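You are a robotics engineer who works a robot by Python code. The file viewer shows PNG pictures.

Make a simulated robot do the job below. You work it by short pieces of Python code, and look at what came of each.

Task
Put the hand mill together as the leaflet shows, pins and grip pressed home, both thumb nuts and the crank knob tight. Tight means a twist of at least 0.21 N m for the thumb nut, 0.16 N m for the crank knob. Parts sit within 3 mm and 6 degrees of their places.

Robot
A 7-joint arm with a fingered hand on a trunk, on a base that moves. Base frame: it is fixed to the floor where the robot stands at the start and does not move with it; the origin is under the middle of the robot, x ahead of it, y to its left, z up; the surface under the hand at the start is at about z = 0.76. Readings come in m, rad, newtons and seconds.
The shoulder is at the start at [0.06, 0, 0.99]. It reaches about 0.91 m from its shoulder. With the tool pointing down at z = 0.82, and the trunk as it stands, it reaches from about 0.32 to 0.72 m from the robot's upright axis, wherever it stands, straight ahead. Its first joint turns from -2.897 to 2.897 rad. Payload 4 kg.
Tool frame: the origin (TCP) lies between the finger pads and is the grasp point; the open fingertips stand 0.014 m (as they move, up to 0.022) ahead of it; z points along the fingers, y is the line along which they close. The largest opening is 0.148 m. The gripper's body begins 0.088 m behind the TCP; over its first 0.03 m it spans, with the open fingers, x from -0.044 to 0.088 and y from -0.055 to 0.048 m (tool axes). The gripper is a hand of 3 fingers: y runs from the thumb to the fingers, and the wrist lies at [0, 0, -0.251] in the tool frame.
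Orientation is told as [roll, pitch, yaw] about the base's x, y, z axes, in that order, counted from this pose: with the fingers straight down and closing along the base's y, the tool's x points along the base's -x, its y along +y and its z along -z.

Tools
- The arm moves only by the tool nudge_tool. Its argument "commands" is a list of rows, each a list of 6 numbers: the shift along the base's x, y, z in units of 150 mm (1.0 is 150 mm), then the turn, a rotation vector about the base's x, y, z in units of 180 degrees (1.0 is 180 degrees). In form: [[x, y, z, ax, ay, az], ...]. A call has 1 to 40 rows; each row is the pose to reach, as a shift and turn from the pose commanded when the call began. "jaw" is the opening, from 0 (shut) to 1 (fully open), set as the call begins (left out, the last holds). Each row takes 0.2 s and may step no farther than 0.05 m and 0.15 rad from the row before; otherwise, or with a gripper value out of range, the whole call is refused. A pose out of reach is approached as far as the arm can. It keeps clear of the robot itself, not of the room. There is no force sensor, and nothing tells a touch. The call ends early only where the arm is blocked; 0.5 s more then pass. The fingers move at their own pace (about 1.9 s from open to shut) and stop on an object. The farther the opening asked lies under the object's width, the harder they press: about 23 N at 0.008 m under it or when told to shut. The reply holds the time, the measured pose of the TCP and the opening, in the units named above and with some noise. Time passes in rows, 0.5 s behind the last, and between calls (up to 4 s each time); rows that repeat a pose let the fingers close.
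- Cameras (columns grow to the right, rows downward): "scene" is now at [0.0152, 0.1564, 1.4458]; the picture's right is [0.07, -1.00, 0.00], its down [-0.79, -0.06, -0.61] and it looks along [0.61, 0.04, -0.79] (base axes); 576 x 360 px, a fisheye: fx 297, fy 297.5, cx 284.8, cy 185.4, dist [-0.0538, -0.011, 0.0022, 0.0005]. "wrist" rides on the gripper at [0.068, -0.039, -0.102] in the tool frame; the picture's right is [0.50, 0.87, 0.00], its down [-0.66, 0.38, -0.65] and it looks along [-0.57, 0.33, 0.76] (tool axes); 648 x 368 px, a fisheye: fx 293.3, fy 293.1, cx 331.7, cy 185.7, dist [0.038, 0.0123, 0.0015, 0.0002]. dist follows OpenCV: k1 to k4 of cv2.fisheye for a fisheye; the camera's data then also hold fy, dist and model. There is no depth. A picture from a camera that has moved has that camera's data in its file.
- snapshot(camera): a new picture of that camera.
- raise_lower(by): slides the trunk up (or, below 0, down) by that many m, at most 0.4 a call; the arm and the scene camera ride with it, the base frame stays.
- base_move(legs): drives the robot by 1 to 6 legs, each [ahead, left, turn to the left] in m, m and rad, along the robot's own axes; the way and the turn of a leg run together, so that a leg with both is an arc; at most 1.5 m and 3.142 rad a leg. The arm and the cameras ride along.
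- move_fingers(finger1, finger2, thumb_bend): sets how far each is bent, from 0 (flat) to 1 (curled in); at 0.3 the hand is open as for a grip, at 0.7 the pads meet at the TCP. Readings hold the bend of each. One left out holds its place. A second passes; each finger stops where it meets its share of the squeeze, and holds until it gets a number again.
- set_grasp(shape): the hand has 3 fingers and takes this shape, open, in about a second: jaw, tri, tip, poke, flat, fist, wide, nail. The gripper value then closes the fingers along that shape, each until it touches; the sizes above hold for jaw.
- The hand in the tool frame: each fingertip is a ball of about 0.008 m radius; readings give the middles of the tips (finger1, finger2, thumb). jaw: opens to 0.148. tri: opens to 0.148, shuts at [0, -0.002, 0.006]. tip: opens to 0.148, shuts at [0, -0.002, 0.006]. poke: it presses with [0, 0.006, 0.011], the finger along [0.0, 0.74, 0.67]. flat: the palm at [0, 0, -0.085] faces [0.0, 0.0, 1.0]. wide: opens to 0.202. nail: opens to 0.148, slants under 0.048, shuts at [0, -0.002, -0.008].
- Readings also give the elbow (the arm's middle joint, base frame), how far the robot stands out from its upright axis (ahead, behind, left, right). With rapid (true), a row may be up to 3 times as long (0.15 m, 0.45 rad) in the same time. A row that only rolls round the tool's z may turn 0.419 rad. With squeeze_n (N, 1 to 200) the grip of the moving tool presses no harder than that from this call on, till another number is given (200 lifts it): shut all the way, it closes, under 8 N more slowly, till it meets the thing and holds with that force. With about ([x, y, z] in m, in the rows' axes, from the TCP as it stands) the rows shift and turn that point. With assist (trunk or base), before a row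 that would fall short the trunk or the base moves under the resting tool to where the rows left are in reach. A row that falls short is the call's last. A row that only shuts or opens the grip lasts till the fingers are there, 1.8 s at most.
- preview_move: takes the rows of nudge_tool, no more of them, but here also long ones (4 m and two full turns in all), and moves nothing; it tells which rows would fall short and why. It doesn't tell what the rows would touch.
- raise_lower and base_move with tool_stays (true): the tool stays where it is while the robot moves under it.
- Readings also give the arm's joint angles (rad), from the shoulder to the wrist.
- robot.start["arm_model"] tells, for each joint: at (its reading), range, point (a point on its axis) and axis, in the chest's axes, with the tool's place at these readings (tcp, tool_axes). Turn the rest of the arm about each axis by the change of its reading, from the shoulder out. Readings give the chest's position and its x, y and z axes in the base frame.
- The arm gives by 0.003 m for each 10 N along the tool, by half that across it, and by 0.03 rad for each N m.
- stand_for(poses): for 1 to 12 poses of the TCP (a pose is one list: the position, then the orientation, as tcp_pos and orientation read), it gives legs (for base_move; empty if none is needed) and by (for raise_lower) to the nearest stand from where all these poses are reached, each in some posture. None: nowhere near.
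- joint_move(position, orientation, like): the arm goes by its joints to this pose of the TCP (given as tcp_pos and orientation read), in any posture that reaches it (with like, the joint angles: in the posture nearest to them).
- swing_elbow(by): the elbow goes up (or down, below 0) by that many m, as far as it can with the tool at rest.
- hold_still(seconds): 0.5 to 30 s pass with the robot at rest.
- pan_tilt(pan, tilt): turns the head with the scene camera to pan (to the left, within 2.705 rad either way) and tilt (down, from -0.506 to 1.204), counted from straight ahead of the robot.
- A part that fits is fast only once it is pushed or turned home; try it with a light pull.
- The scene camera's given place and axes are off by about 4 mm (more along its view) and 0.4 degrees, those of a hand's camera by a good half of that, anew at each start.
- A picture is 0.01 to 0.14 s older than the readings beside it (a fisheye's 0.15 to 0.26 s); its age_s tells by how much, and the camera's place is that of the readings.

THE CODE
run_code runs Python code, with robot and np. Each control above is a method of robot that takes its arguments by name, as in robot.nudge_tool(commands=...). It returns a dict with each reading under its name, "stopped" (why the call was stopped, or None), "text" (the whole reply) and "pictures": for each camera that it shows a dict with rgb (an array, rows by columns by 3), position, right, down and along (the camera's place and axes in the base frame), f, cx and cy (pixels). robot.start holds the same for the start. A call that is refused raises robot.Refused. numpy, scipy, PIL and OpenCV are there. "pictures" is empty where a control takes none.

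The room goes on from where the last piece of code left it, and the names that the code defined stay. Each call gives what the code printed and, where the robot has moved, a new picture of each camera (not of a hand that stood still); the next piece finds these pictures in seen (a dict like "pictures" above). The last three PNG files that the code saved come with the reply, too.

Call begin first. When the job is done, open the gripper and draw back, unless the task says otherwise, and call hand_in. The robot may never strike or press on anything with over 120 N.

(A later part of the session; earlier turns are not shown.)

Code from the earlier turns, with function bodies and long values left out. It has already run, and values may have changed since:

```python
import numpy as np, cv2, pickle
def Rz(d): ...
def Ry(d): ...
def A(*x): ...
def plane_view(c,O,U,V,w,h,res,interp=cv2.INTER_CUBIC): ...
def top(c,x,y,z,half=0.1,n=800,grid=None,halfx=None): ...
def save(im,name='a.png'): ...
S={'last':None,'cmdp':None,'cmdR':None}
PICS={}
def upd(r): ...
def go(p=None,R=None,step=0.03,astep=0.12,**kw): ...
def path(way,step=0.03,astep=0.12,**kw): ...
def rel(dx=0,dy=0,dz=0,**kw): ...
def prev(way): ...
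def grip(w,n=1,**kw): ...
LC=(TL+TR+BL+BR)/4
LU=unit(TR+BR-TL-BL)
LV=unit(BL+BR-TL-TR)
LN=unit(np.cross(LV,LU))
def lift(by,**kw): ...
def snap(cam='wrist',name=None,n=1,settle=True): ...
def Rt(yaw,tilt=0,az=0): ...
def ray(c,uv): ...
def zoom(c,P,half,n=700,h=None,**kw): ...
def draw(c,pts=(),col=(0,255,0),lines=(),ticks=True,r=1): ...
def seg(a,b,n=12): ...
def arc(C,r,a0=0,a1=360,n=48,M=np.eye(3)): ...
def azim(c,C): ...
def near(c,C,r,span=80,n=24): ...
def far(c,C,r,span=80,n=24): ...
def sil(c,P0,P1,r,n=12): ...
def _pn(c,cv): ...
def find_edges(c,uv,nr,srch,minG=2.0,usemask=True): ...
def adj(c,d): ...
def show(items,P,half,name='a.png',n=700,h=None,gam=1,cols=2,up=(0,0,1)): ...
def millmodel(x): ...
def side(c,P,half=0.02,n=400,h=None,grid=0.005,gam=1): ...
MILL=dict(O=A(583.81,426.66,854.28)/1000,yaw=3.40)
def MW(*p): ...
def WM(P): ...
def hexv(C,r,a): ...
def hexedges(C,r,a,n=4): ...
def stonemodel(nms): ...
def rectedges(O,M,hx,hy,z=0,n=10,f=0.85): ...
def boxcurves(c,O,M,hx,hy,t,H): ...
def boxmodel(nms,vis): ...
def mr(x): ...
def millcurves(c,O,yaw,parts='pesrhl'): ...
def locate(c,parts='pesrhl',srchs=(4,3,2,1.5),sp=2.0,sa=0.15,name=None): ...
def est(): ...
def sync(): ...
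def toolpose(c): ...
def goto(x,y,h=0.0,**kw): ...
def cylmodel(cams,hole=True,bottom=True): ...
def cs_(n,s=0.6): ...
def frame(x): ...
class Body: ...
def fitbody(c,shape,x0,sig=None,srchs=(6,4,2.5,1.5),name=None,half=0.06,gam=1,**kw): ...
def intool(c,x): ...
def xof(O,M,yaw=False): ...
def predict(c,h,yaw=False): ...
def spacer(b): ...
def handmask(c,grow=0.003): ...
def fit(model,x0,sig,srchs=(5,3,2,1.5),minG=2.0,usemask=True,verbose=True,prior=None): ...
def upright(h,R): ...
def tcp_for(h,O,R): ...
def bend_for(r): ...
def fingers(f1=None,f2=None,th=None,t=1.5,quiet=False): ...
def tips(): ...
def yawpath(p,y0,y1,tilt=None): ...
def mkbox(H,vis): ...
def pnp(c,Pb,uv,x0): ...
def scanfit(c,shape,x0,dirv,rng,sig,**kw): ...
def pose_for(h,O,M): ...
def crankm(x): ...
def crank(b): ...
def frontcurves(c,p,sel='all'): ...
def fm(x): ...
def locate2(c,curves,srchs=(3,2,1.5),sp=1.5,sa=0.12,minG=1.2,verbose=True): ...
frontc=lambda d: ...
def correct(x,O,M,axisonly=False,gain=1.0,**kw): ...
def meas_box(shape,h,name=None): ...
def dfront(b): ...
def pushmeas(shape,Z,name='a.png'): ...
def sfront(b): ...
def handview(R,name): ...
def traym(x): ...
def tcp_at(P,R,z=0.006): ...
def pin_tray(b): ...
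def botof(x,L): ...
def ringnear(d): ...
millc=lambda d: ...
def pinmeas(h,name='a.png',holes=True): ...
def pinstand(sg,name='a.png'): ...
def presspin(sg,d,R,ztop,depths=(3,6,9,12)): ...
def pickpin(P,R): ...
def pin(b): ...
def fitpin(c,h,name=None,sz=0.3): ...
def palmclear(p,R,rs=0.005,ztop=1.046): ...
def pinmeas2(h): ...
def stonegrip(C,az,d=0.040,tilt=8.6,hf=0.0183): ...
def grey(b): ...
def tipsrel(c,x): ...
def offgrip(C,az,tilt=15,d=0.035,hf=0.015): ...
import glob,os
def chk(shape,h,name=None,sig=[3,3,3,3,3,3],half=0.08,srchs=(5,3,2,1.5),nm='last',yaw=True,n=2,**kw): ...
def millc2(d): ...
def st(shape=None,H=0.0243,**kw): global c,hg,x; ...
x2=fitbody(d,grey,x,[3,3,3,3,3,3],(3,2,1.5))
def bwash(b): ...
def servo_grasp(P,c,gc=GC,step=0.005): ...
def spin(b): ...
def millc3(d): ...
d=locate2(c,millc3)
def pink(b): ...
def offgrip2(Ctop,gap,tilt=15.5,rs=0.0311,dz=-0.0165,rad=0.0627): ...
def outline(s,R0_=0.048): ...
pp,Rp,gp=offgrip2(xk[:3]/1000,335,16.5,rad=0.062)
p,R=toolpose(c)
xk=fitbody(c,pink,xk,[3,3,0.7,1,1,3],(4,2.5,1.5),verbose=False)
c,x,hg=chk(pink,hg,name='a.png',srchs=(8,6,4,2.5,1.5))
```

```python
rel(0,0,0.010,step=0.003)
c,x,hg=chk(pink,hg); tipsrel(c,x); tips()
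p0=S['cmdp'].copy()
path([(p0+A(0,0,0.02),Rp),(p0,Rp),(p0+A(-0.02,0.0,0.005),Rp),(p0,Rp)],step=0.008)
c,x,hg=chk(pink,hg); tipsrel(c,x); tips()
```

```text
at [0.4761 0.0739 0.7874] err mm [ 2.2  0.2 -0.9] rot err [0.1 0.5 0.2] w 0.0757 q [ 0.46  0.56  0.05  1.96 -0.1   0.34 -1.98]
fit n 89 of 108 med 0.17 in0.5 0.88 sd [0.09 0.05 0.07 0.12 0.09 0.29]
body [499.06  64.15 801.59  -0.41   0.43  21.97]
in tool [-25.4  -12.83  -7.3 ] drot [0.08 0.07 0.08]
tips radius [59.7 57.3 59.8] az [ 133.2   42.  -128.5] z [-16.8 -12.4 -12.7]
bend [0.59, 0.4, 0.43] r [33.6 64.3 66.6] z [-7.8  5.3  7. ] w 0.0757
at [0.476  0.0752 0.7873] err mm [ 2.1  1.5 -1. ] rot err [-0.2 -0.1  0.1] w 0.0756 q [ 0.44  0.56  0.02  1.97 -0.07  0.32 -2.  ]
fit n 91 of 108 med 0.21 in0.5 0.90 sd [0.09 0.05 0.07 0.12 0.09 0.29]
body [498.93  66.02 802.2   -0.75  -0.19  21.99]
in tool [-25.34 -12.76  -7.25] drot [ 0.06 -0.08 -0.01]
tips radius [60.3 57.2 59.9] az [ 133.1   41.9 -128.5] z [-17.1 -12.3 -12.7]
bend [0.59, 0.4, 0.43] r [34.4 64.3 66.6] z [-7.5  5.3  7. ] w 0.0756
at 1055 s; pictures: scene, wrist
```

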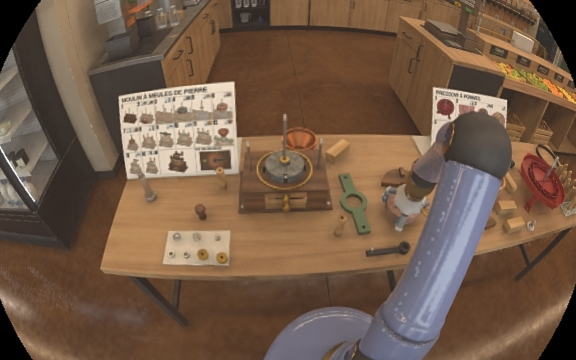

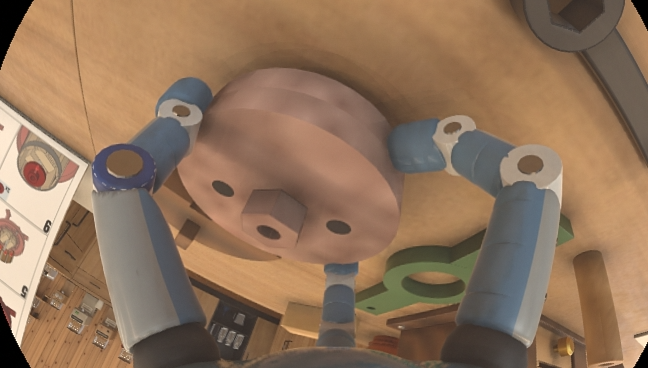

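```python
Mf=Rz(MILL['yaw'])
pf,Rf=pose_for(hg,MW(0,0,55),Mf); print(pf,[round(palmclear(pf+A(0,0,z),Rf),1) for z in(0,0.03,0.05,0.06,0.08)])
p1,R1=pose_for(hg,MW(0,0,191+14+30),Mf); print(p1)
pa=S['cmdp']+A(0,0,0.10)
prev([(pa,Rp),(A(0.50,0.20,p1[2]),R1),(p1,R1),(pf,Rf)])
go(pa,step=0.01)
c,x,hg=chk(pink,hg); tipsrel(c,x)
go(A(0.49,0.13,p1[2]),R1,step=0.012)
c,x,hg=chk(pink,hg); tipsrel(c,x)
```

```text
[0.5645 0.4429 0.8945] [np.float64(0.9), np.float64(0.9), np.float64(0.9), np.float64(4.0), np.float64(22.1)]
[0.5645 0.4429 1.0745]
every row is in reach
fingertips at the last pose, as now bent (base frame): [[0.54, 0.467, 0.892], [0.625, 0.467, 0.897], [0.55, 0.377, 0.897]]
at [0.4745 0.0741 0.8895] err mm [0.6 0.4 1.2] rot err [-0.   0.3  0.1] w 0.0755 q [ 0.47  0.36  0.06  1.9  -0.06  0.6  -2.02]
fit n 93 of 108 med 0.20 in0.5 0.88 sd [0.09 0.05 0.07 0.12 0.09 0.28]
body [498.37  64.74 902.55  -0.59  -0.2   22.25]
in tool [-25.34 -12.67  -7.15] drot [-0.07 -0.28 -0.21]
tips radius [60.4 57.1 60. ] az [ 133.    41.7 -128.8] z [-16.8 -12.4 -12.5]
at [0.4907 0.1312 1.0751] err mm [0.7 1.2 0.6] rot err [0.1 0.2 0.2] w 0.075 q [ 0.27  0.21  0.04  1.51 -0.15  1.19 -1.52]
fit n 93 of 108 med 0.22 in0.5 0.89 sd [0.09 0.04 0.07 0.1  0.08 0.28]
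body [ 509.88  114.89 1088.7    -0.41   -0.19    3.4 ]
in tool [-25.3  -12.56  -6.87] drot [ 0.23 -0.09 -0.02]
tips radius [60.4 57.1 58.9] az [ 133.    41.7 -129.4] z [-16.3 -11.9 -12.7]
at 1062 s; pictures: scene, wrist
```

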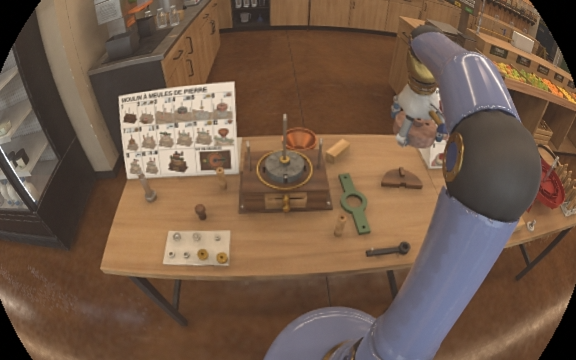

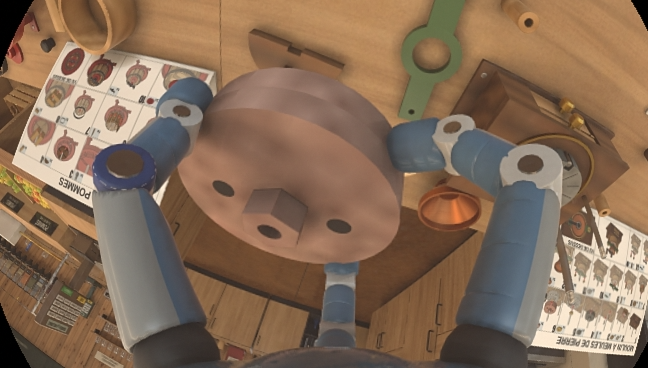

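```python
p1,R1=pose_for(hg,MW(0,0,191+12+30),Mf)
go(p1,R1,step=0.012)
def stp(name=None,loc=True):
    global hg,c,x,d,x2
    c,x,hg=chk(pink,hg,name=name)
    O,M=frame(x); print('raw top',np.round(WM(O),2),'bottom',np.round(WM(O-M[:,2]*0.03),2),'bend',S['last']['bend'])
    if loc:
        d=locate2(c,millc4); x2=fitbody(d,pink,x,[3,3,3,3,3,3],(2.5,1.5),verbose=False)
        O,M=frame(x2); print('loc top',np.round(WM(O),2),'bottom',np.round(WM(O-M[:,2]*0.03),2))
def millc4(d):
    b=Body(d,MILL['O'],Rz(MILL['yaw']))
    return [b.far(5.33,79.57,100,30)]+b.sil(50,130,4.83,20)+[b.circ(24.3,54.7,30)]
stp()
show([(d,millc4(d))],MW(0,0,50),0.14,'a.png',900)
```

```text
at [0.5643 0.4431 1.0744] err mm [-0.1  0.2  1.4] rot err [-0.4  0.2  0. ] w 0.0749 q [-0.31  0.59  0.19  0.94 -0.37  1.52 -0.86]
fit n 91 of 108 med 0.17 in0.5 0.89 sd [0.09 0.05 0.07 0.1  0.08 0.28]
body [ 584.42  427.14 1088.06   -0.47    0.15    3.4 ]
in tool [-25.32 -12.47  -6.59] drot [0.07 0.   0.01]
raw top [  0.64   0.44 233.78] bottom [  0.55   0.2  203.78] bend [0.59, 0.4, 0.44]
fit n 79 of 100 med 0.16 in0.5 0.92 sd [0.59 0.44 0.51 0.06 0.11 0.17]
camera correction [-1.17 -0.27 -0.81  0.1  -0.02 -0.01]
body [ 583.27  427.   1087.29   -0.37    0.13    3.51]
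loc top [ -0.51   0.37 233.01] bottom [ -0.6    0.18 203.01]
at 1069 s; pictures: scene, wrist, a.png
```

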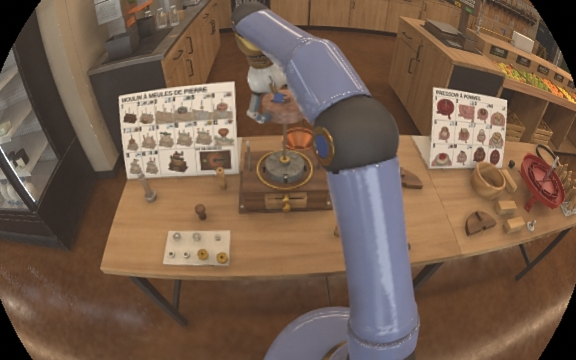

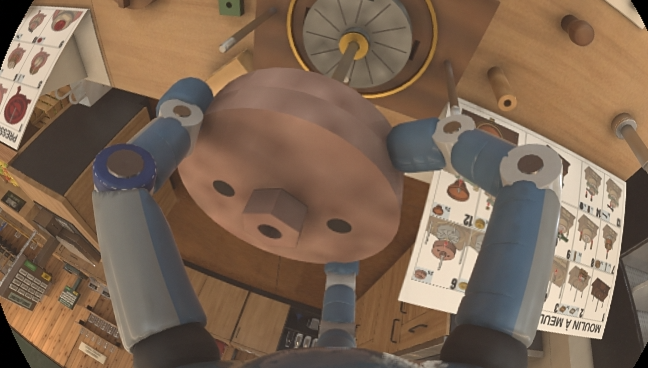

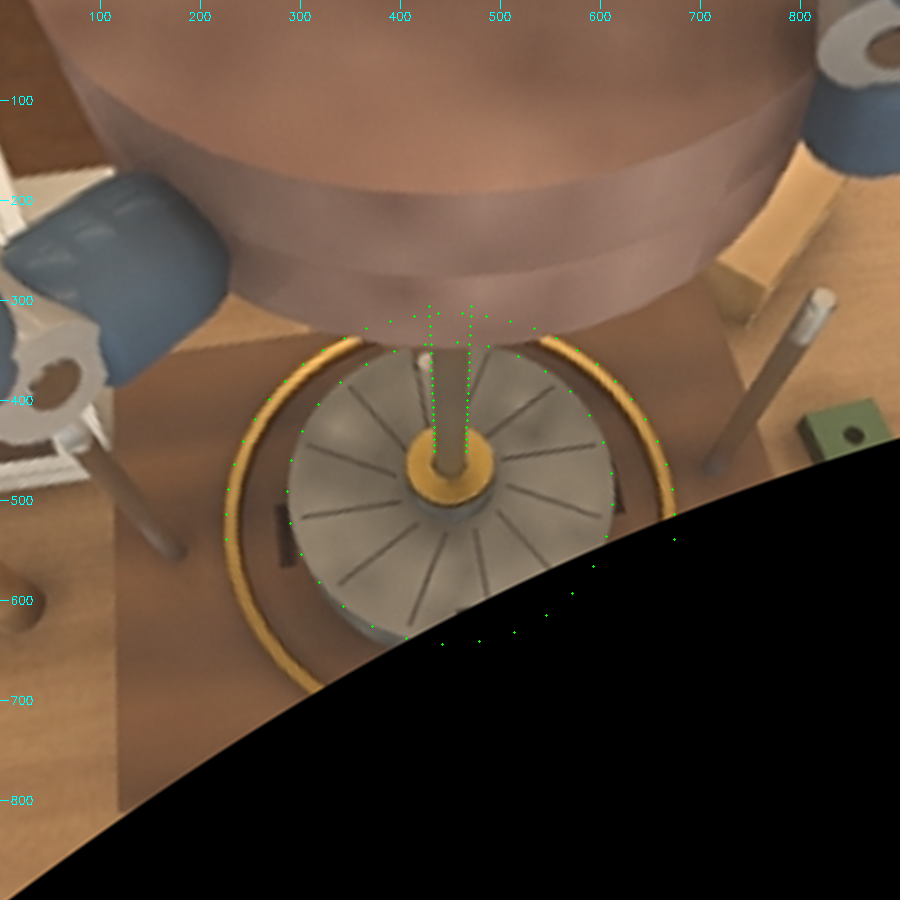

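```python
rel(0,-0.0003,-0.018,step=0.003); stp()
```

```text
at [0.5651 0.4425 1.0547] err mm [ 0.7 -0.1 -0.3] rot err [-0.4  0.2  0. ] w 0.0749 q [-0.3   0.58  0.19  1.02 -0.37  1.46 -0.84]
fit n 90 of 108 med 0.19 in0.5 0.91 sd [0.1  0.05 0.07 0.1  0.08 0.29]
body [ 584.89  426.27 1068.4    -0.48    0.22    3.37]
in tool [-25.29 -12.47  -6.56] drot [ 0.01  0.03 -0.  ]
raw top [  1.05  -0.45 214.12] bottom [  0.92  -0.69 184.12] bend [0.59, 0.4, 0.44]
fit n 73 of 100 med 0.19 in0.5 0.93 sd [0.55 0.45 0.45 0.07 0.11 0.18]
camera correction [-1.44  0.02  0.4   0.09 -0.03 -0.  ]
body [ 583.49  426.41 1068.83   -0.38    0.2     3.36]
loc top [ -0.34  -0.23 214.55] bottom [ -0.45  -0.43 184.55]
at 1071 s; pictures: scene, wrist
```

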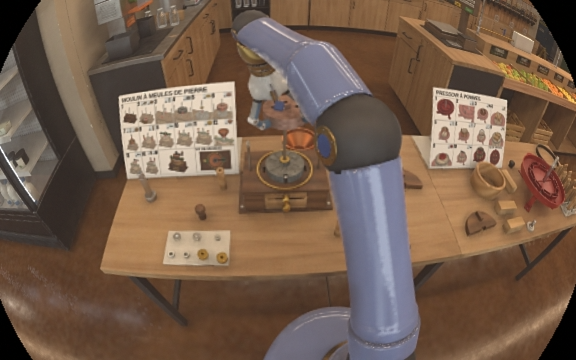

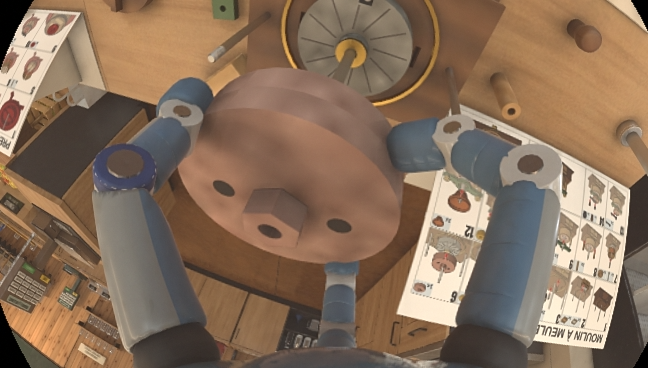

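```python
rel(0,0.0004,-0.013,step=0.002); stp()
if abs(hg[0][2]*1000+6.56)<0.5:
    rel(0,0,-0.015,step=0.002); stp()
```

```text
at [0.564  0.4423 1.0427] err mm [-0.4 -0.7  0.7] rot err [0.  0.1 0.2] w 0.0749 q [-0.3   0.58  0.19  1.05 -0.36  1.42 -0.84]
fit n 92 of 108 med 0.19 in0.5 0.92 sd [0.1  0.04 0.07 0.1  0.08 0.28]
body [ 583.95  426.3  1055.52   -0.16    0.42    3.65]
in tool [-25.23 -12.48  -6.56] drot [ 0.    0.02 -0.14]
raw top [  0.12  -0.37 201.24] bottom [ -0.11  -0.44 171.24] bend [0.59, 0.4, 0.44]
fit n 60 of 100 med 0.17 in0.5 0.92 sd [0.5  0.47 0.43 0.07 0.11 0.18]
camera correction [-0.2   0.09  0.26 -0.02 -0.05  0.  ]
body [ 583.82  426.37 1055.88   -0.18    0.37    3.65]
loc top [ -0.01  -0.29 201.6 ] bottom [ -0.21  -0.37 171.6 ]
at [0.5657 0.4431 1.0267] err mm [ 1.3  0.1 -0.3] rot err [-0.   0.   0.2] w 0.0749 q [-0.3   0.58  0.19  1.1  -0.36  1.38 -0.82]
fit n 92 of 108 med 0.19 in0.5 0.92 sd [0.1  0.05 0.07 0.1  0.08 0.28]
body [ 585.32  426.82 1040.15   -0.21    0.39    3.71]
in tool [-25.28 -12.44  -6.46] drot [ 0.03 -0.01 -0.08]
raw top [  1.52   0.07 185.87] bottom [  1.31  -0.02 155.87] bend [0.59, 0.4, 0.44]
fit n 61 of 100 med 0.18 in0.5 0.97 sd [0.47 0.47 0.4  0.08 0.11 0.18]
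camera correction [-1.62  0.28  0.46 -0.01 -0.02  0.  ]
body [ 583.74  427.08 1040.64   -0.2     0.36    3.68]
loc top [ -0.05   0.43 186.36] bottom [ -0.24   0.33 156.36]
at 1076 s; pictures: scene, wrist
```

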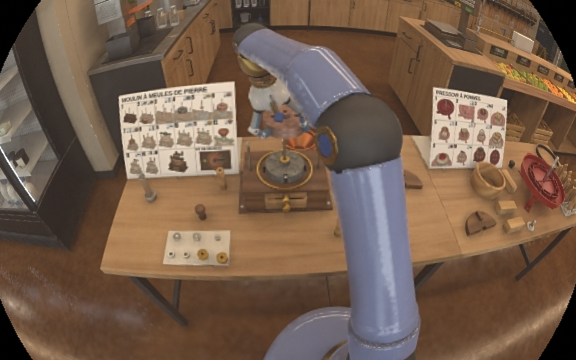

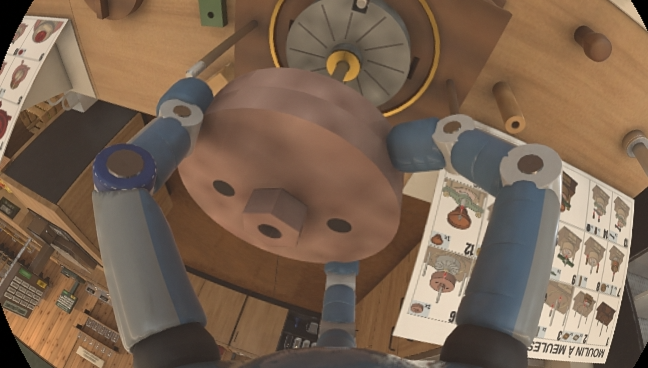

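```python
gaz=316.3
Ml=Rz(gaz)@Ry(-0.9)@Rz(-gaz)@Mf; print(Ml[:,2])
correct(x2,MW(0,0,175),Ml,step=0.003)
rel(0,0,-0.040,step=0.005); stp(name='a.png'); print(palmclear(*toolpose(d)))
pq,Rq=toolpose(d); print('gap lower',palmclear(pq+A(0,0,-0.05),Rq), 'tip in tool',Rq.T@(MW(0,0,191)-pq)*1000)
```

```text
[-0.0114  0.0109  0.9999]
at [0.566  0.4418 1.0147] err mm [ 1.2 -0.8 -0.5] rot err [ 0.1  0.4 -0.1] w 0.0748 q [-0.3   0.57  0.18  1.16 -0.38  1.32 -0.8 ]
at [0.565  0.4432 0.9754] err mm [0.2 0.6 0.2] rot err [ 0.3  0.4 -0.1] w 0.0748 q [-0.3   0.59  0.18  1.26 -0.39  1.22 -0.76]
fit n 84 of 108 med 0.20 in0.5 0.85 sd [0.1  0.05 0.08 0.11 0.1  0.27]
body [584.74 427.27 988.43  -0.77  -0.5    3.15]
in tool [-25.14 -12.26  -5.95] drot [ 0.39 -0.07 -0.09]
raw top [  0.96   0.55 134.15] bottom [  1.2    0.14 104.16] bend [0.59, 0.4, 0.44]
fit n 46 of 100 med 0.20 in0.5 0.98 sd [0.35 0.47 0.38 0.09 0.11 0.17]
camera correction [-1.24 -0.06  0.06 -0.06  0.01 -0.01]
body [583.48 427.13 988.5   -0.84  -0.48   3.13]
loc top [ -0.3    0.49 134.22] bottom [ -0.07   0.04 104.22]
22.731606283723163
gap lower 1.799530588085377 tip in tool [-39.6639 -20.0815 -60.2942]
at 1080 s; pictures: scene, wrist, a.png
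```

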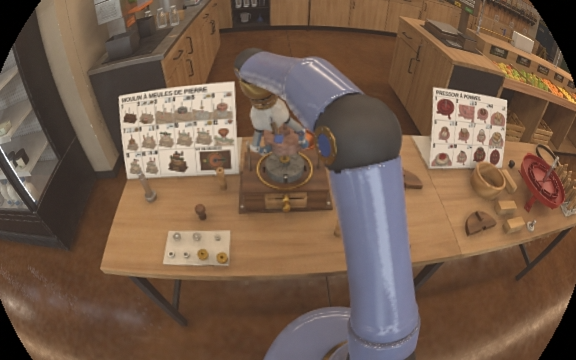

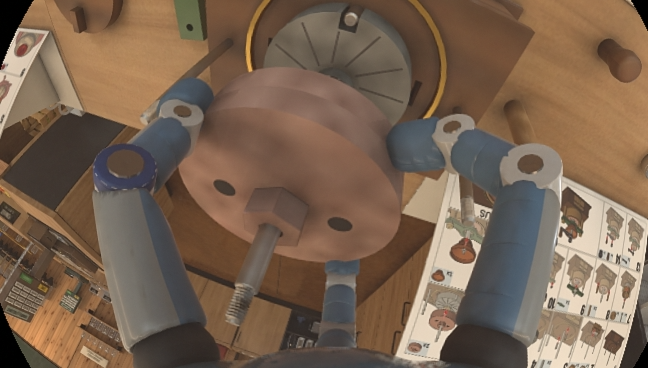

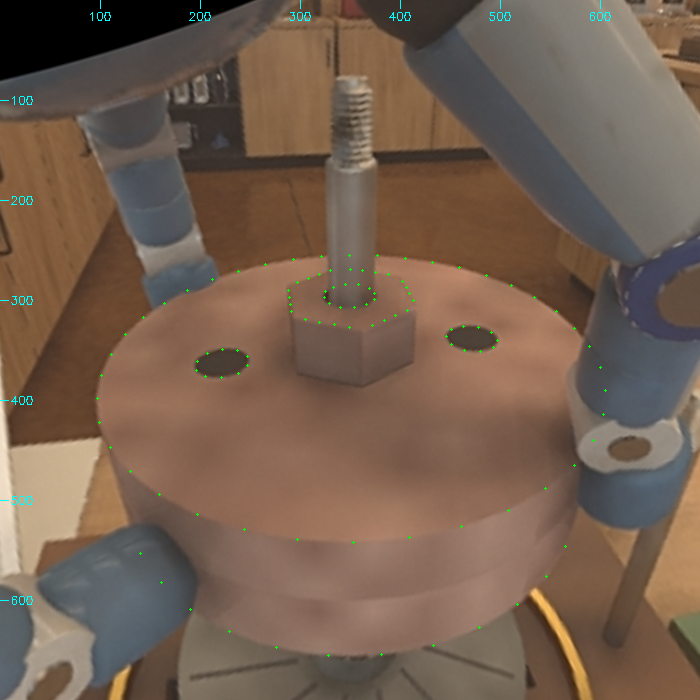

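```python
Ml=Rz(gaz)@Ry(-1.5)@Rz(-gaz)@Mf
correct(x2,MW(0,0,128),Ml,step=0.003)
rel(0,0,-0.020,step=0.004); stp(loc=False); print(palmclear(*toolpose(c)))
rel(0,0,-0.020,step=0.003); stp(loc=False); print(palmclear(*toolpose(c)))
s=snap('scene','s',n=3); save(draw(zoom(s,MW(0,0,150),0.1,800),[]),'a.png')
```

```text
at [0.5658 0.4427 0.9694] err mm [0.6 0.7 0.6] rot err [-0.   0.4 -0.1] w 0.0748 q [-0.3   0.58  0.18  1.28 -0.4   1.18 -0.75]
at [0.5656 0.4417 0.9488] err mm [ 0.4 -0.3  0. ] rot err [-0.   0.4 -0.1] w 0.0747 q [-0.3   0.6   0.17  1.33 -0.41  1.13 -0.73]
fit n 90 of 108 med 0.19 in0.5 0.88 sd [0.1  0.05 0.07 0.1  0.1  0.27]
body [585.38 426.83 961.98  -1.29  -0.83   3.34]
in tool [-24.86 -11.98  -5.63] drot [0.27 0.19 0.11]
raw top [  1.58   0.07 107.7 ] bottom [ 1.97 -0.63 77.71] bend [0.59, 0.4, 0.44]
3.4161005007077625
at [0.5647 0.4412 0.9296] err mm [-0.5 -0.8  0.8] rot err [ 0.1  0.4 -0.1] w 0.0745 q [-0.3   0.61  0.17  1.36 -0.42  1.09 -0.71]
fit n 86 of 108 med 0.16 in0.5 0.88 sd [0.09 0.05 0.07 0.1  0.09 0.26]
body [584.24 426.47 942.62  -1.36  -0.92   3.59]
in tool [-24.72 -11.78  -5.58] drot [-0.01 -0.11 -0.24]
raw top [ 0.41 -0.21 88.34] bottom [ 0.85 -0.95 58.36] bend [0.59, 0.4, 0.44]
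1.124914809072555
at 1085 s; pictures: scene, wrist, a.png
```

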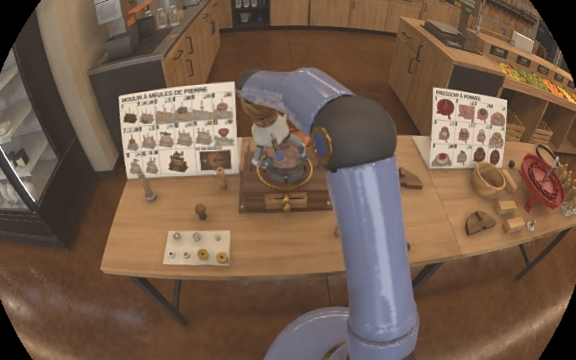

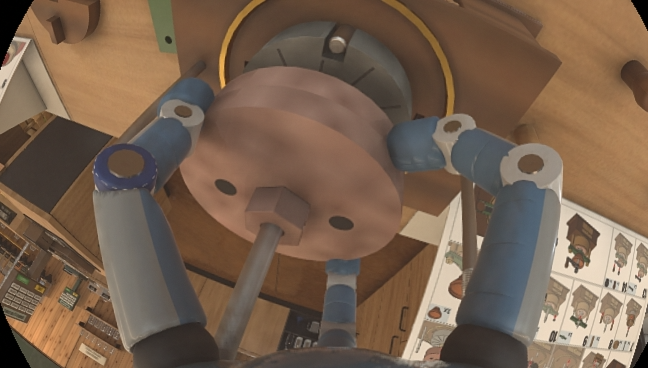

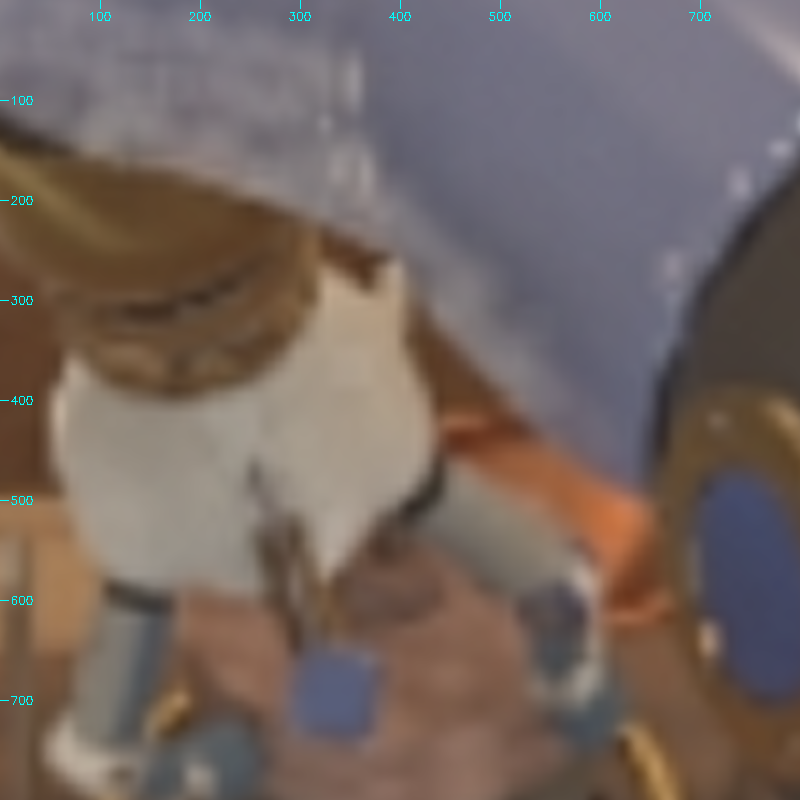

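```python
rel(0,0,-0.016,step=0.003); stp(loc=False)
rel(0,0,-0.006,step=0.002); stp(loc=False)
if hg[0][2]*1000>-6.3:
    rel(0,0,-0.008,step=0.002); stp(loc=False,name='a.png')
```

```text
at [0.5659 0.4433 0.9136] err mm [0.7 1.3 0.8] rot err [-0.   0.4 -0.1] w 0.0745 q [-0.31  0.63  0.16  1.38 -0.42  1.05 -0.7 ]
fit n 90 of 108 med 0.15 in0.5 0.90 sd [0.09 0.04 0.07 0.1  0.09 0.26]
body [584.69 427.28 926.21  -1.61  -0.89   3.51]
in tool [-24.68 -11.82  -5.2 ] drot [ 0.15 -0.07  0.01]
raw top [ 0.92  0.57 71.93] bottom [ 1.33 -0.3  41.95] bend [0.59, 0.4, 0.44]
at [0.5671 0.4417 0.9088] err mm [ 1.9 -0.3  2. ] rot err [ 0.1  0.4 -0.1] w 0.0745 q [-0.31  0.63  0.16  1.4  -0.43  1.03 -0.69]
fit n 89 of 108 med 0.17 in0.5 0.92 sd [0.09 0.05 0.07 0.1  0.09 0.27]
body [585.75 426.37 921.25  -1.49  -0.93   3.46]
in tool [-24.65 -11.69  -5.12] drot [0.02 0.04 0.06]
raw top [ 1.92 -0.4  66.97] bottom [ 2.36 -1.21 36.99] bend [0.59, 0.4, 0.44]
at [0.5651 0.4419 0.8992] err mm [-0.1 -0.1  0.4] rot err [-0.   0.4 -0.1] w 0.0745 q [-0.31  0.64  0.16  1.4  -0.43  1.02 -0.68]
fit n 87 of 108 med 0.17 in0.5 0.91 sd [0.09 0.05 0.07 0.1  0.09 0.26]
body [583.84 426.6  911.95  -1.66  -0.94   3.42]
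in tool [-24.66 -11.68  -4.99] drot [ 0.08 -0.04  0.03]
raw top [ 0.03 -0.07 57.67] bottom [ 0.47 -0.96 27.69] bend [0.59, 0.4, 0.44]
at 1090 s; pictures: scene, wrist, a.png
```

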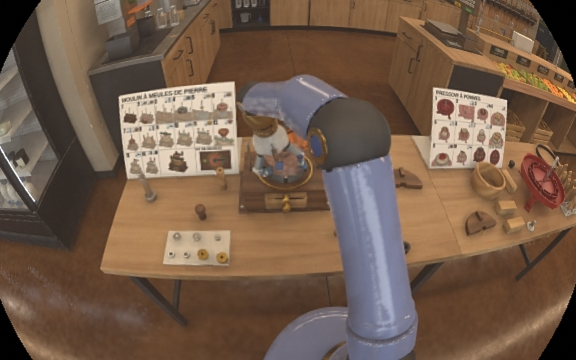

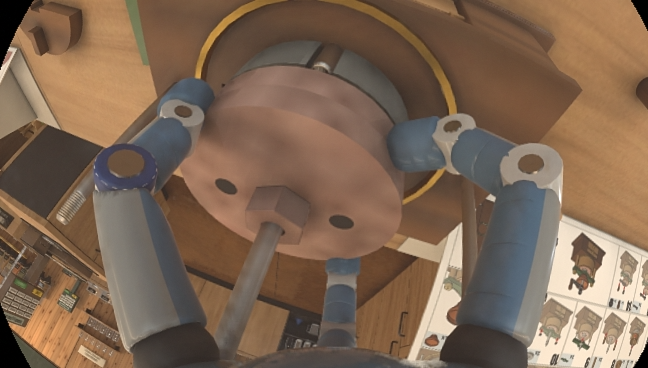

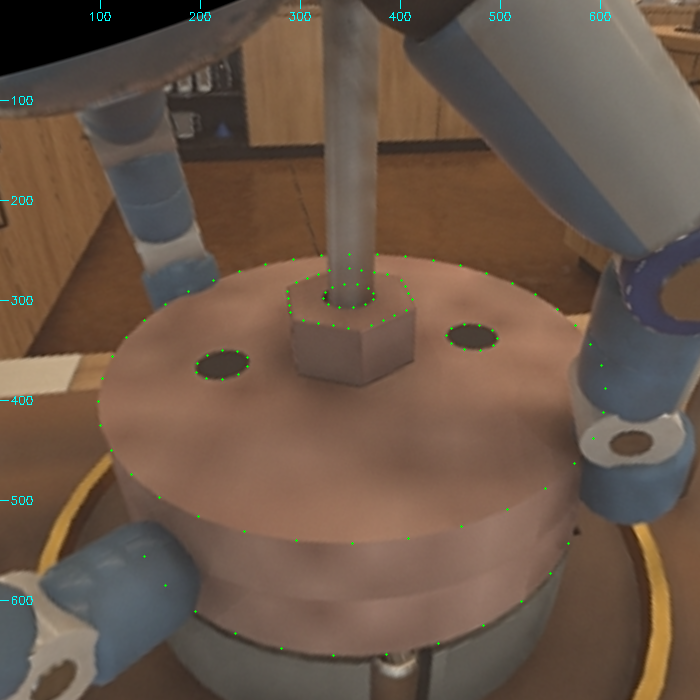

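```python
rel(0,0,-0.0035,step=0.001); stp(loc=False)
fingers(None,0.32,0.3,2)
g_=A(np.cos(np.radians(gaz)),np.sin(np.radians(gaz)),0)
go(S['cmdp']-g_*0.005,step=0.002)
c=snap('wrist','pk9',n=2); x=fitbody(c,pink,np.r_[MW(0,0,55)*1000,0,0,3.4],[2,2,2,2,2,3],(4,2.5,1.5),name='a.png',half=0.08); print(WM(x[:3]/1000)); tipsrel(c,x)
```

```text
at [0.5656 0.4421 0.8968] err mm [0.4 0.1 1.5] rot err [0.2 0.2 0. ] w 0.0745 q [-0.31  0.64  0.16  1.41 -0.43  1.01 -0.68]
fit n 87 of 108 med 0.18 in0.5 0.83 sd [0.11 0.05 0.08 0.1  0.09 0.27]
body [584.44 426.54 909.45  -0.86  -0.46   3.45]
in tool [-24.85 -11.82  -5.15] drot [-0.49  0.82  0.05]
raw top [ 0.62 -0.16 55.17] bottom [ 0.84 -0.63 25.17] bend [0.59, 0.4, 0.44]
bend [0.58, 0.33, 0.3] r [34.7 77.5 92.3] z [-7.2  4.8  1.8] w 0.0996
at [0.5631 0.4456 0.897 ] err mm [1.6 0.2 1.7] rot err [-0.3  0.1  0.1] w 0.0941 q [-0.32  0.64  0.15  1.42 -0.44  1.   -0.67]
fit n 91 of 108 med 0.14 in0.5 0.92 sd [0.11 0.05 0.07 0.09 0.09 0.26]
body [584.78 427.   909.75  -0.13  -0.09   3.94]
[ 0.9926  0.2865 55.4741]
tips radius [62.9 66.7 74.4] az [ 132.8   34.7 -127.6] z [-16.9  -6.8  -7.6]
at 1096 s; pictures: scene, wrist, a.png
```

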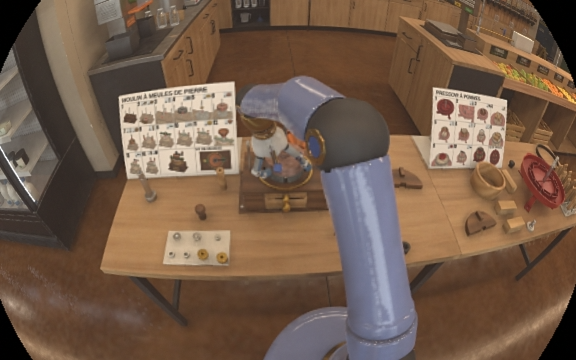

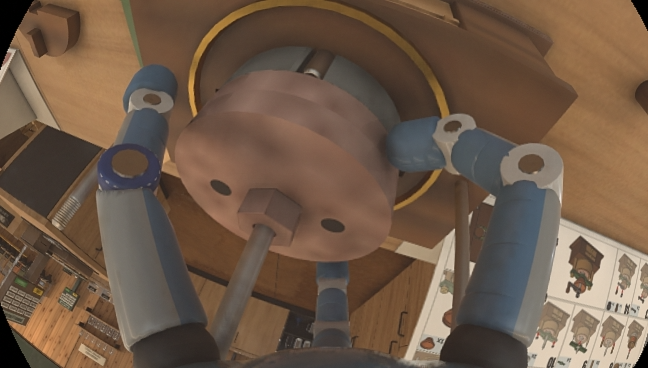

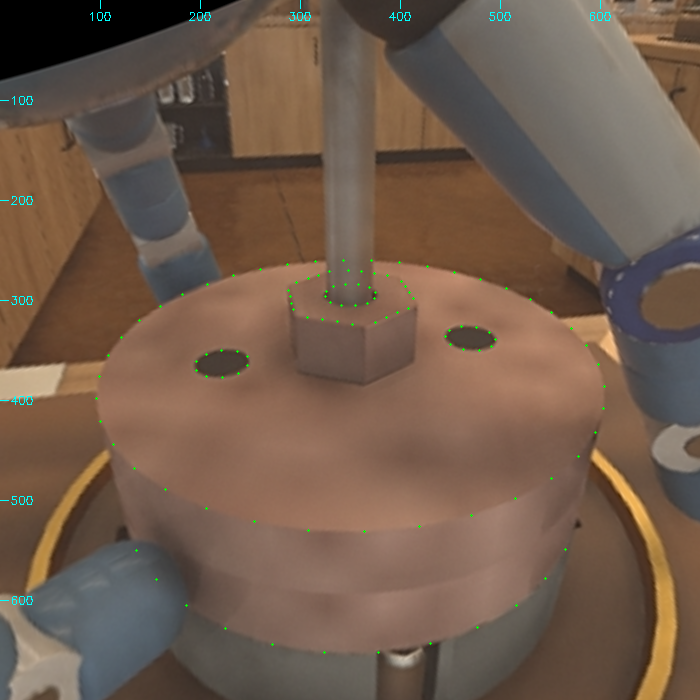

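```python
XPINK=x.copy()
go(S['cmdp']-g_*0.002+A(0,0,0.04),step=0.008)
p=S['cmdp'].copy(); p[2]=1.075; go(p,step=0.02)
go(A(0.45,0.42,1.08),Rt(330))
upd(robot.set_grasp(shape='tri')); grip(0.06)
lift(0.14)
goto(0.04,0.60)
print(S['last']['chest position'])
go(A(0.53,0.80,1.02),Rt(330))
c=snap('wrist','sl0',n=3)
```

```text
at [0.5625 0.4463 0.9354] err mm [ 2.4 -0.5  0.1] rot err [-0.2  0.1  0.1] w 0.0918 q [-0.32  0.6   0.16  1.37 -0.42  1.09 -0.7 ]
at [0.5599 0.4475 1.0748] err mm [-0.2  0.7 -0.2] rot err [-0.2  0.2  0.1] w 0.0918 q [-0.32  0.56  0.19  1.   -0.38  1.48 -0.84]
at [0.4496 0.4208 1.0812] err mm [-0.4  0.8  1.2] rot err [-0.2  0.1 -0.2] w 0.0918 q [-0.17  0.29  0.2   1.36 -0.06  1.5  -0.67]
at [0.4493 0.4205 1.0813] err mm [-0.7  0.5  1.3] rot err [-0.2  0.3 -0.1] w 0.0577 q [-0.17  0.29  0.2   1.35 -0.06  1.51 -0.67]
t 1106.1 tcp [0.45, 0.4193, 1.2209] rpy [ -0.3   0.1 -30.1] w 0.0601 bend [0.54, 0.54, 0.54] q [-0.2   0.29  0.17  1.35 -0.05  1.51 -0.68] stop None
t 1108.7 tcp [0.5385, 0.7369, 1.2204] rpy [ -0.3   0.  -30.8] w 0.0601 bend [0.54, 0.54, 0.54] q [-0.2   0.29  0.17  1.35 -0.05  1.51 -0.68] stop None
[0.0437, 0.5999, -0.007]
[0.0477, 0.5946, 1.1436]
at [0.5299 0.801  1.0218] err mm [-0.1  1.   1.8] rot err [-0.1 -0.  -0.3] w 0.0601 q [-0.31  0.48  0.19  1.71 -0.1   0.96 -0.51]
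at 1112 s; pictures: scene, wrist
```

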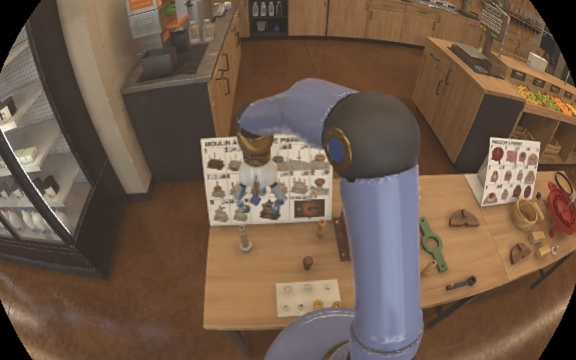

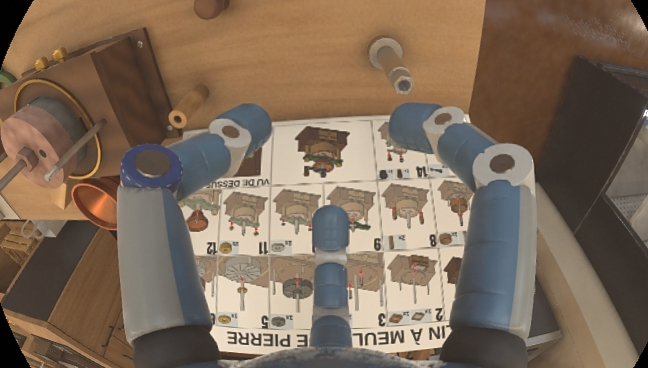

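```python
print([(k,np.round(v['position'],2).tolist()) for k,v in PICS.items() if v['position'][1]>0.6 and v['rgb'].shape[1]==648][:40])
print([os.path.basename(f) for f in glob.glob('*.png')], os.getcwd())
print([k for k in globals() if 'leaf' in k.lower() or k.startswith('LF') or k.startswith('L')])
```

```text
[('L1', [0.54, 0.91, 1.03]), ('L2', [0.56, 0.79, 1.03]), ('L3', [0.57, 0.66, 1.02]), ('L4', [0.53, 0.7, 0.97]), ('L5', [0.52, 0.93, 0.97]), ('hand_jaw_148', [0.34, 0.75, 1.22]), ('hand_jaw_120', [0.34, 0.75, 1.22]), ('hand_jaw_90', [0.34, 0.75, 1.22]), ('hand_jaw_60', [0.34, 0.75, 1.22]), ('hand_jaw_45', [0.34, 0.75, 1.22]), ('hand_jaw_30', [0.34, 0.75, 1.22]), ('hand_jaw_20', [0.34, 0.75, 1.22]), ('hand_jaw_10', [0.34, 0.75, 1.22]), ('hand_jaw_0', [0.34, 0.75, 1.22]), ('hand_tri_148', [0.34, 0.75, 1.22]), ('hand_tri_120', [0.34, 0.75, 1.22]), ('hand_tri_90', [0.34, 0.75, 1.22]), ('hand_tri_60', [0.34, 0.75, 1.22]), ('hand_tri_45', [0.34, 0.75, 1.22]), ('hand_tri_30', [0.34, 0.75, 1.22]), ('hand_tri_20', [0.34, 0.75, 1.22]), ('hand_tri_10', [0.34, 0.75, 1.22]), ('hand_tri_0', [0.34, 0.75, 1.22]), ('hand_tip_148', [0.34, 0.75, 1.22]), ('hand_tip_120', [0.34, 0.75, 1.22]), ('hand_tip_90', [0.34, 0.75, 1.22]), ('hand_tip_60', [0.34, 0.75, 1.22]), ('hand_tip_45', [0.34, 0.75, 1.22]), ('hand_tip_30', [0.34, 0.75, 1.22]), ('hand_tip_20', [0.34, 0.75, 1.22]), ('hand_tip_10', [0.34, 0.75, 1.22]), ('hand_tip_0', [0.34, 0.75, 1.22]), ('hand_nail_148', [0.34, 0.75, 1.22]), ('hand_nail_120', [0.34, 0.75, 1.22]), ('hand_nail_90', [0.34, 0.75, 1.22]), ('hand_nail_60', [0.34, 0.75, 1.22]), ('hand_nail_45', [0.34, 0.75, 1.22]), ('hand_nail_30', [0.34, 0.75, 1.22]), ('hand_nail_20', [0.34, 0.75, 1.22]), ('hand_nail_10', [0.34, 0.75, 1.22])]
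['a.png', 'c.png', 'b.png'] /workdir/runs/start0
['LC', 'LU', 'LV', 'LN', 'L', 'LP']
at 1112 s; pictures: none, as the robot has not moved
```

```python
print(LC,LU,LV,LN)
def leaf(k,u,v,w,h,res=0.00016): return plane_view(PICS[k],LC+LU*u+LV*v,LU,LV,int(w/res),int(h/res),res)
save(np.vstack([leaf('L2',0,0.0,0.44,0.30,0.0003)]),'a.png')
save(leaf('L5',-0.11,0.06,0.22,0.17),'b.png')
save(leaf('L4',0.11,0.06,0.22,0.17),'c.png')
```

```text
[0.7151 0.7962 0.8864] [ 0.0582 -0.9983 -0.0086] [-0.4325 -0.0225 -0.9014] [-0.8996 -0.0562  0.433 ]
at 1112 s; pictures: a.png, b.png, c.png
```

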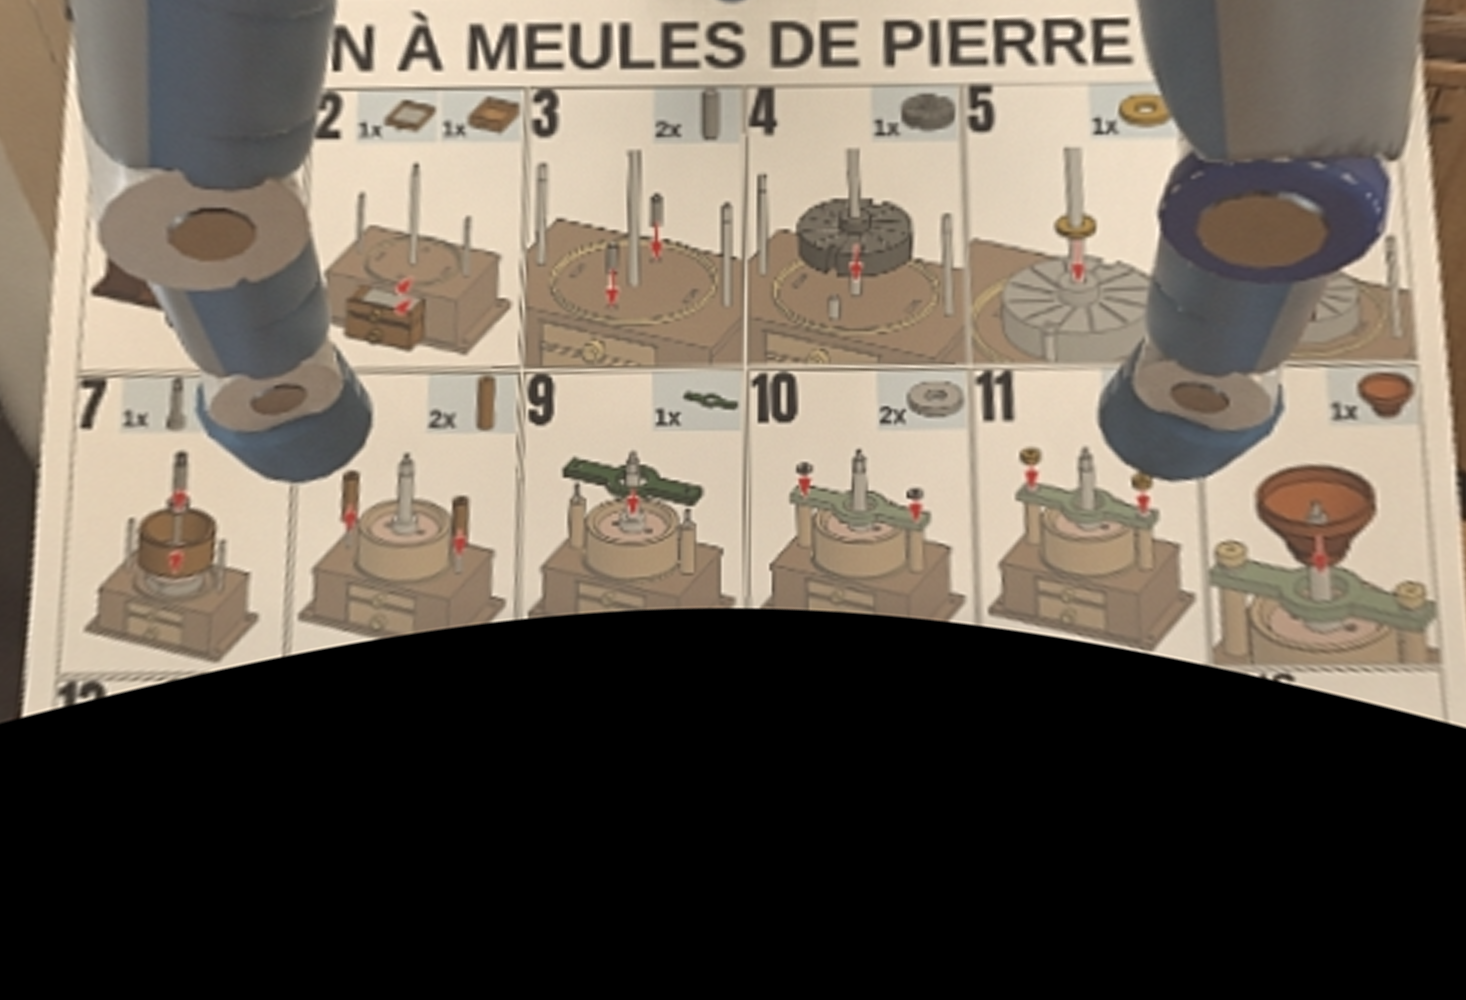

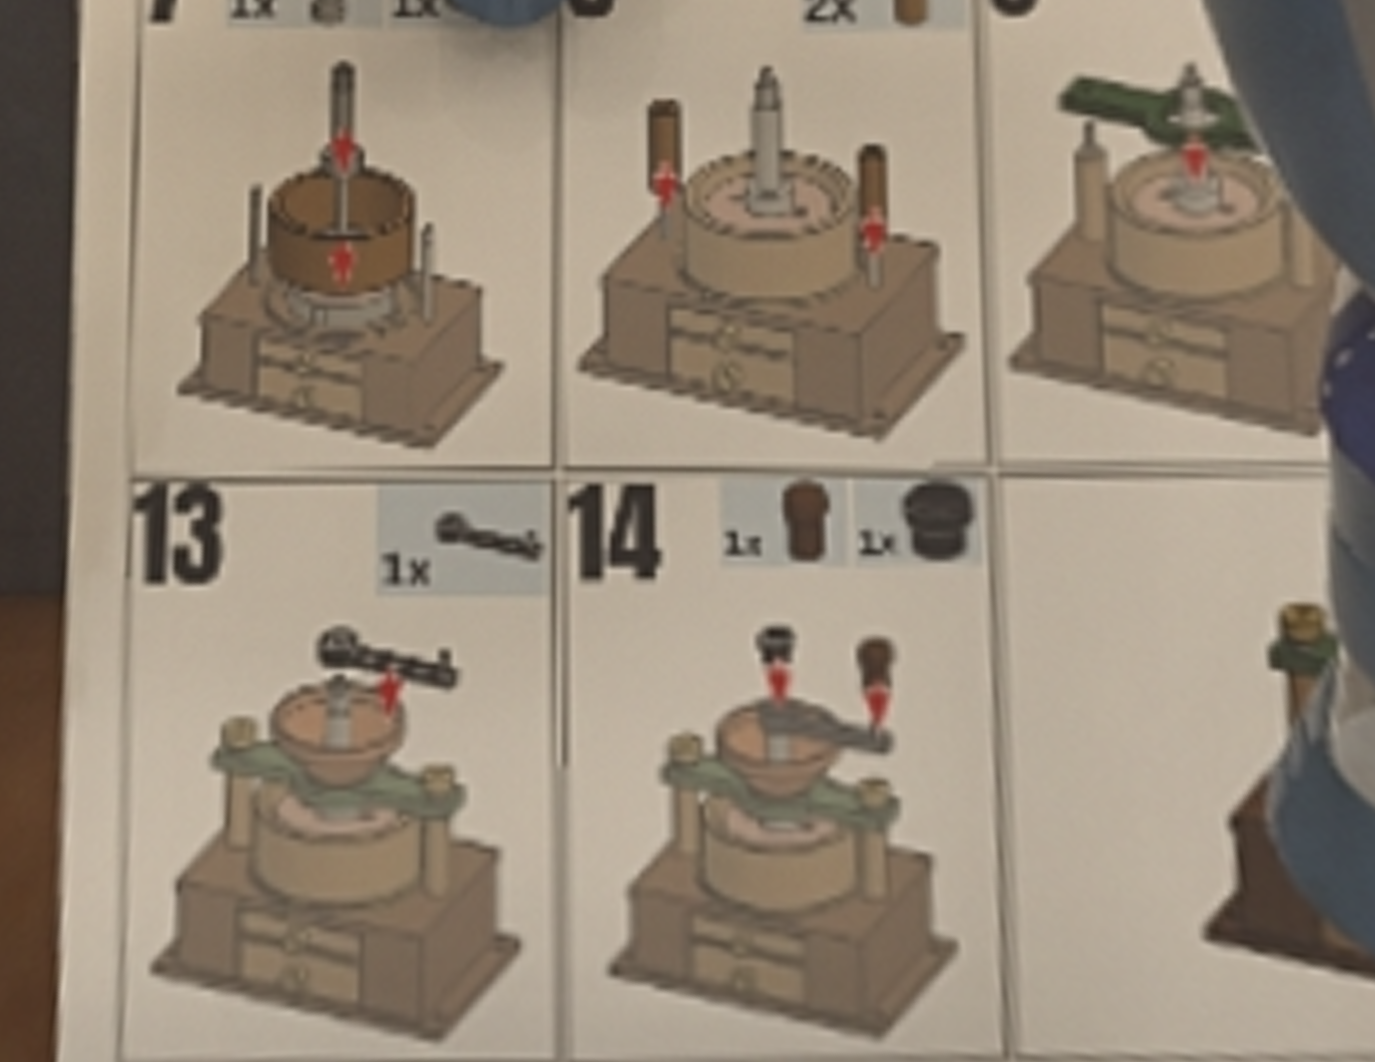

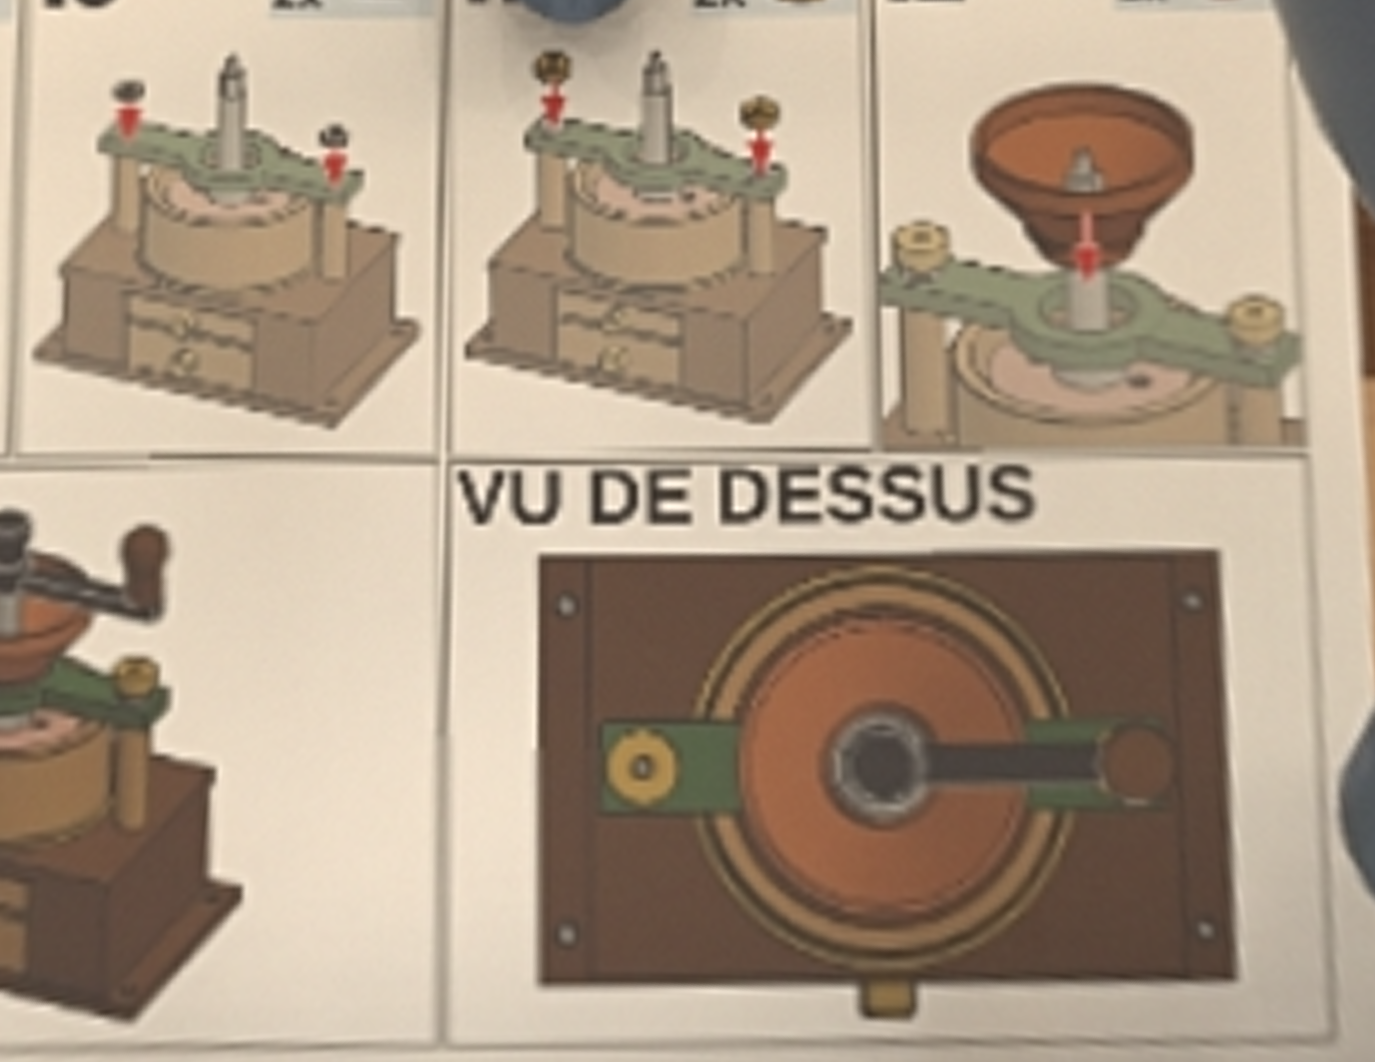

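```python
go(A(0.549,0.871,0.93),Rt(330))
c1=snap('wrist','sl1',n=3)
go(A(0.549,0.871,0.93),Rt(250))
c2=snap('wrist','sl2',n=3)
Ps=A(0.549,0.871,0.83)
save([draw(zoom(k,Ps,0.06,740),[]) for k in(c1,c2)],'a.png')
save([top(k,0.549,0.871,0.873,0.02,700,grid=0.005) for k in(c1,c2)],'b.png')
```

```text
at [0.5507 0.8733 0.9311] err mm [1.7 2.3 1.1] rot err [ 0.  -0.1 -0.3] w 0.0601 q [-0.45  0.75  0.17  1.54 -0.15  0.86 -0.37]
at [0.5491 0.8729 0.9308] err mm [0.1 1.9 0.8] rot err [-0.3 -0.1  0.1] w 0.0601 q [-0.68  0.75 -0.16  1.54  0.13  0.86  0.81]
at 1118 s; pictures: scene, wrist, a.png, b.png
```

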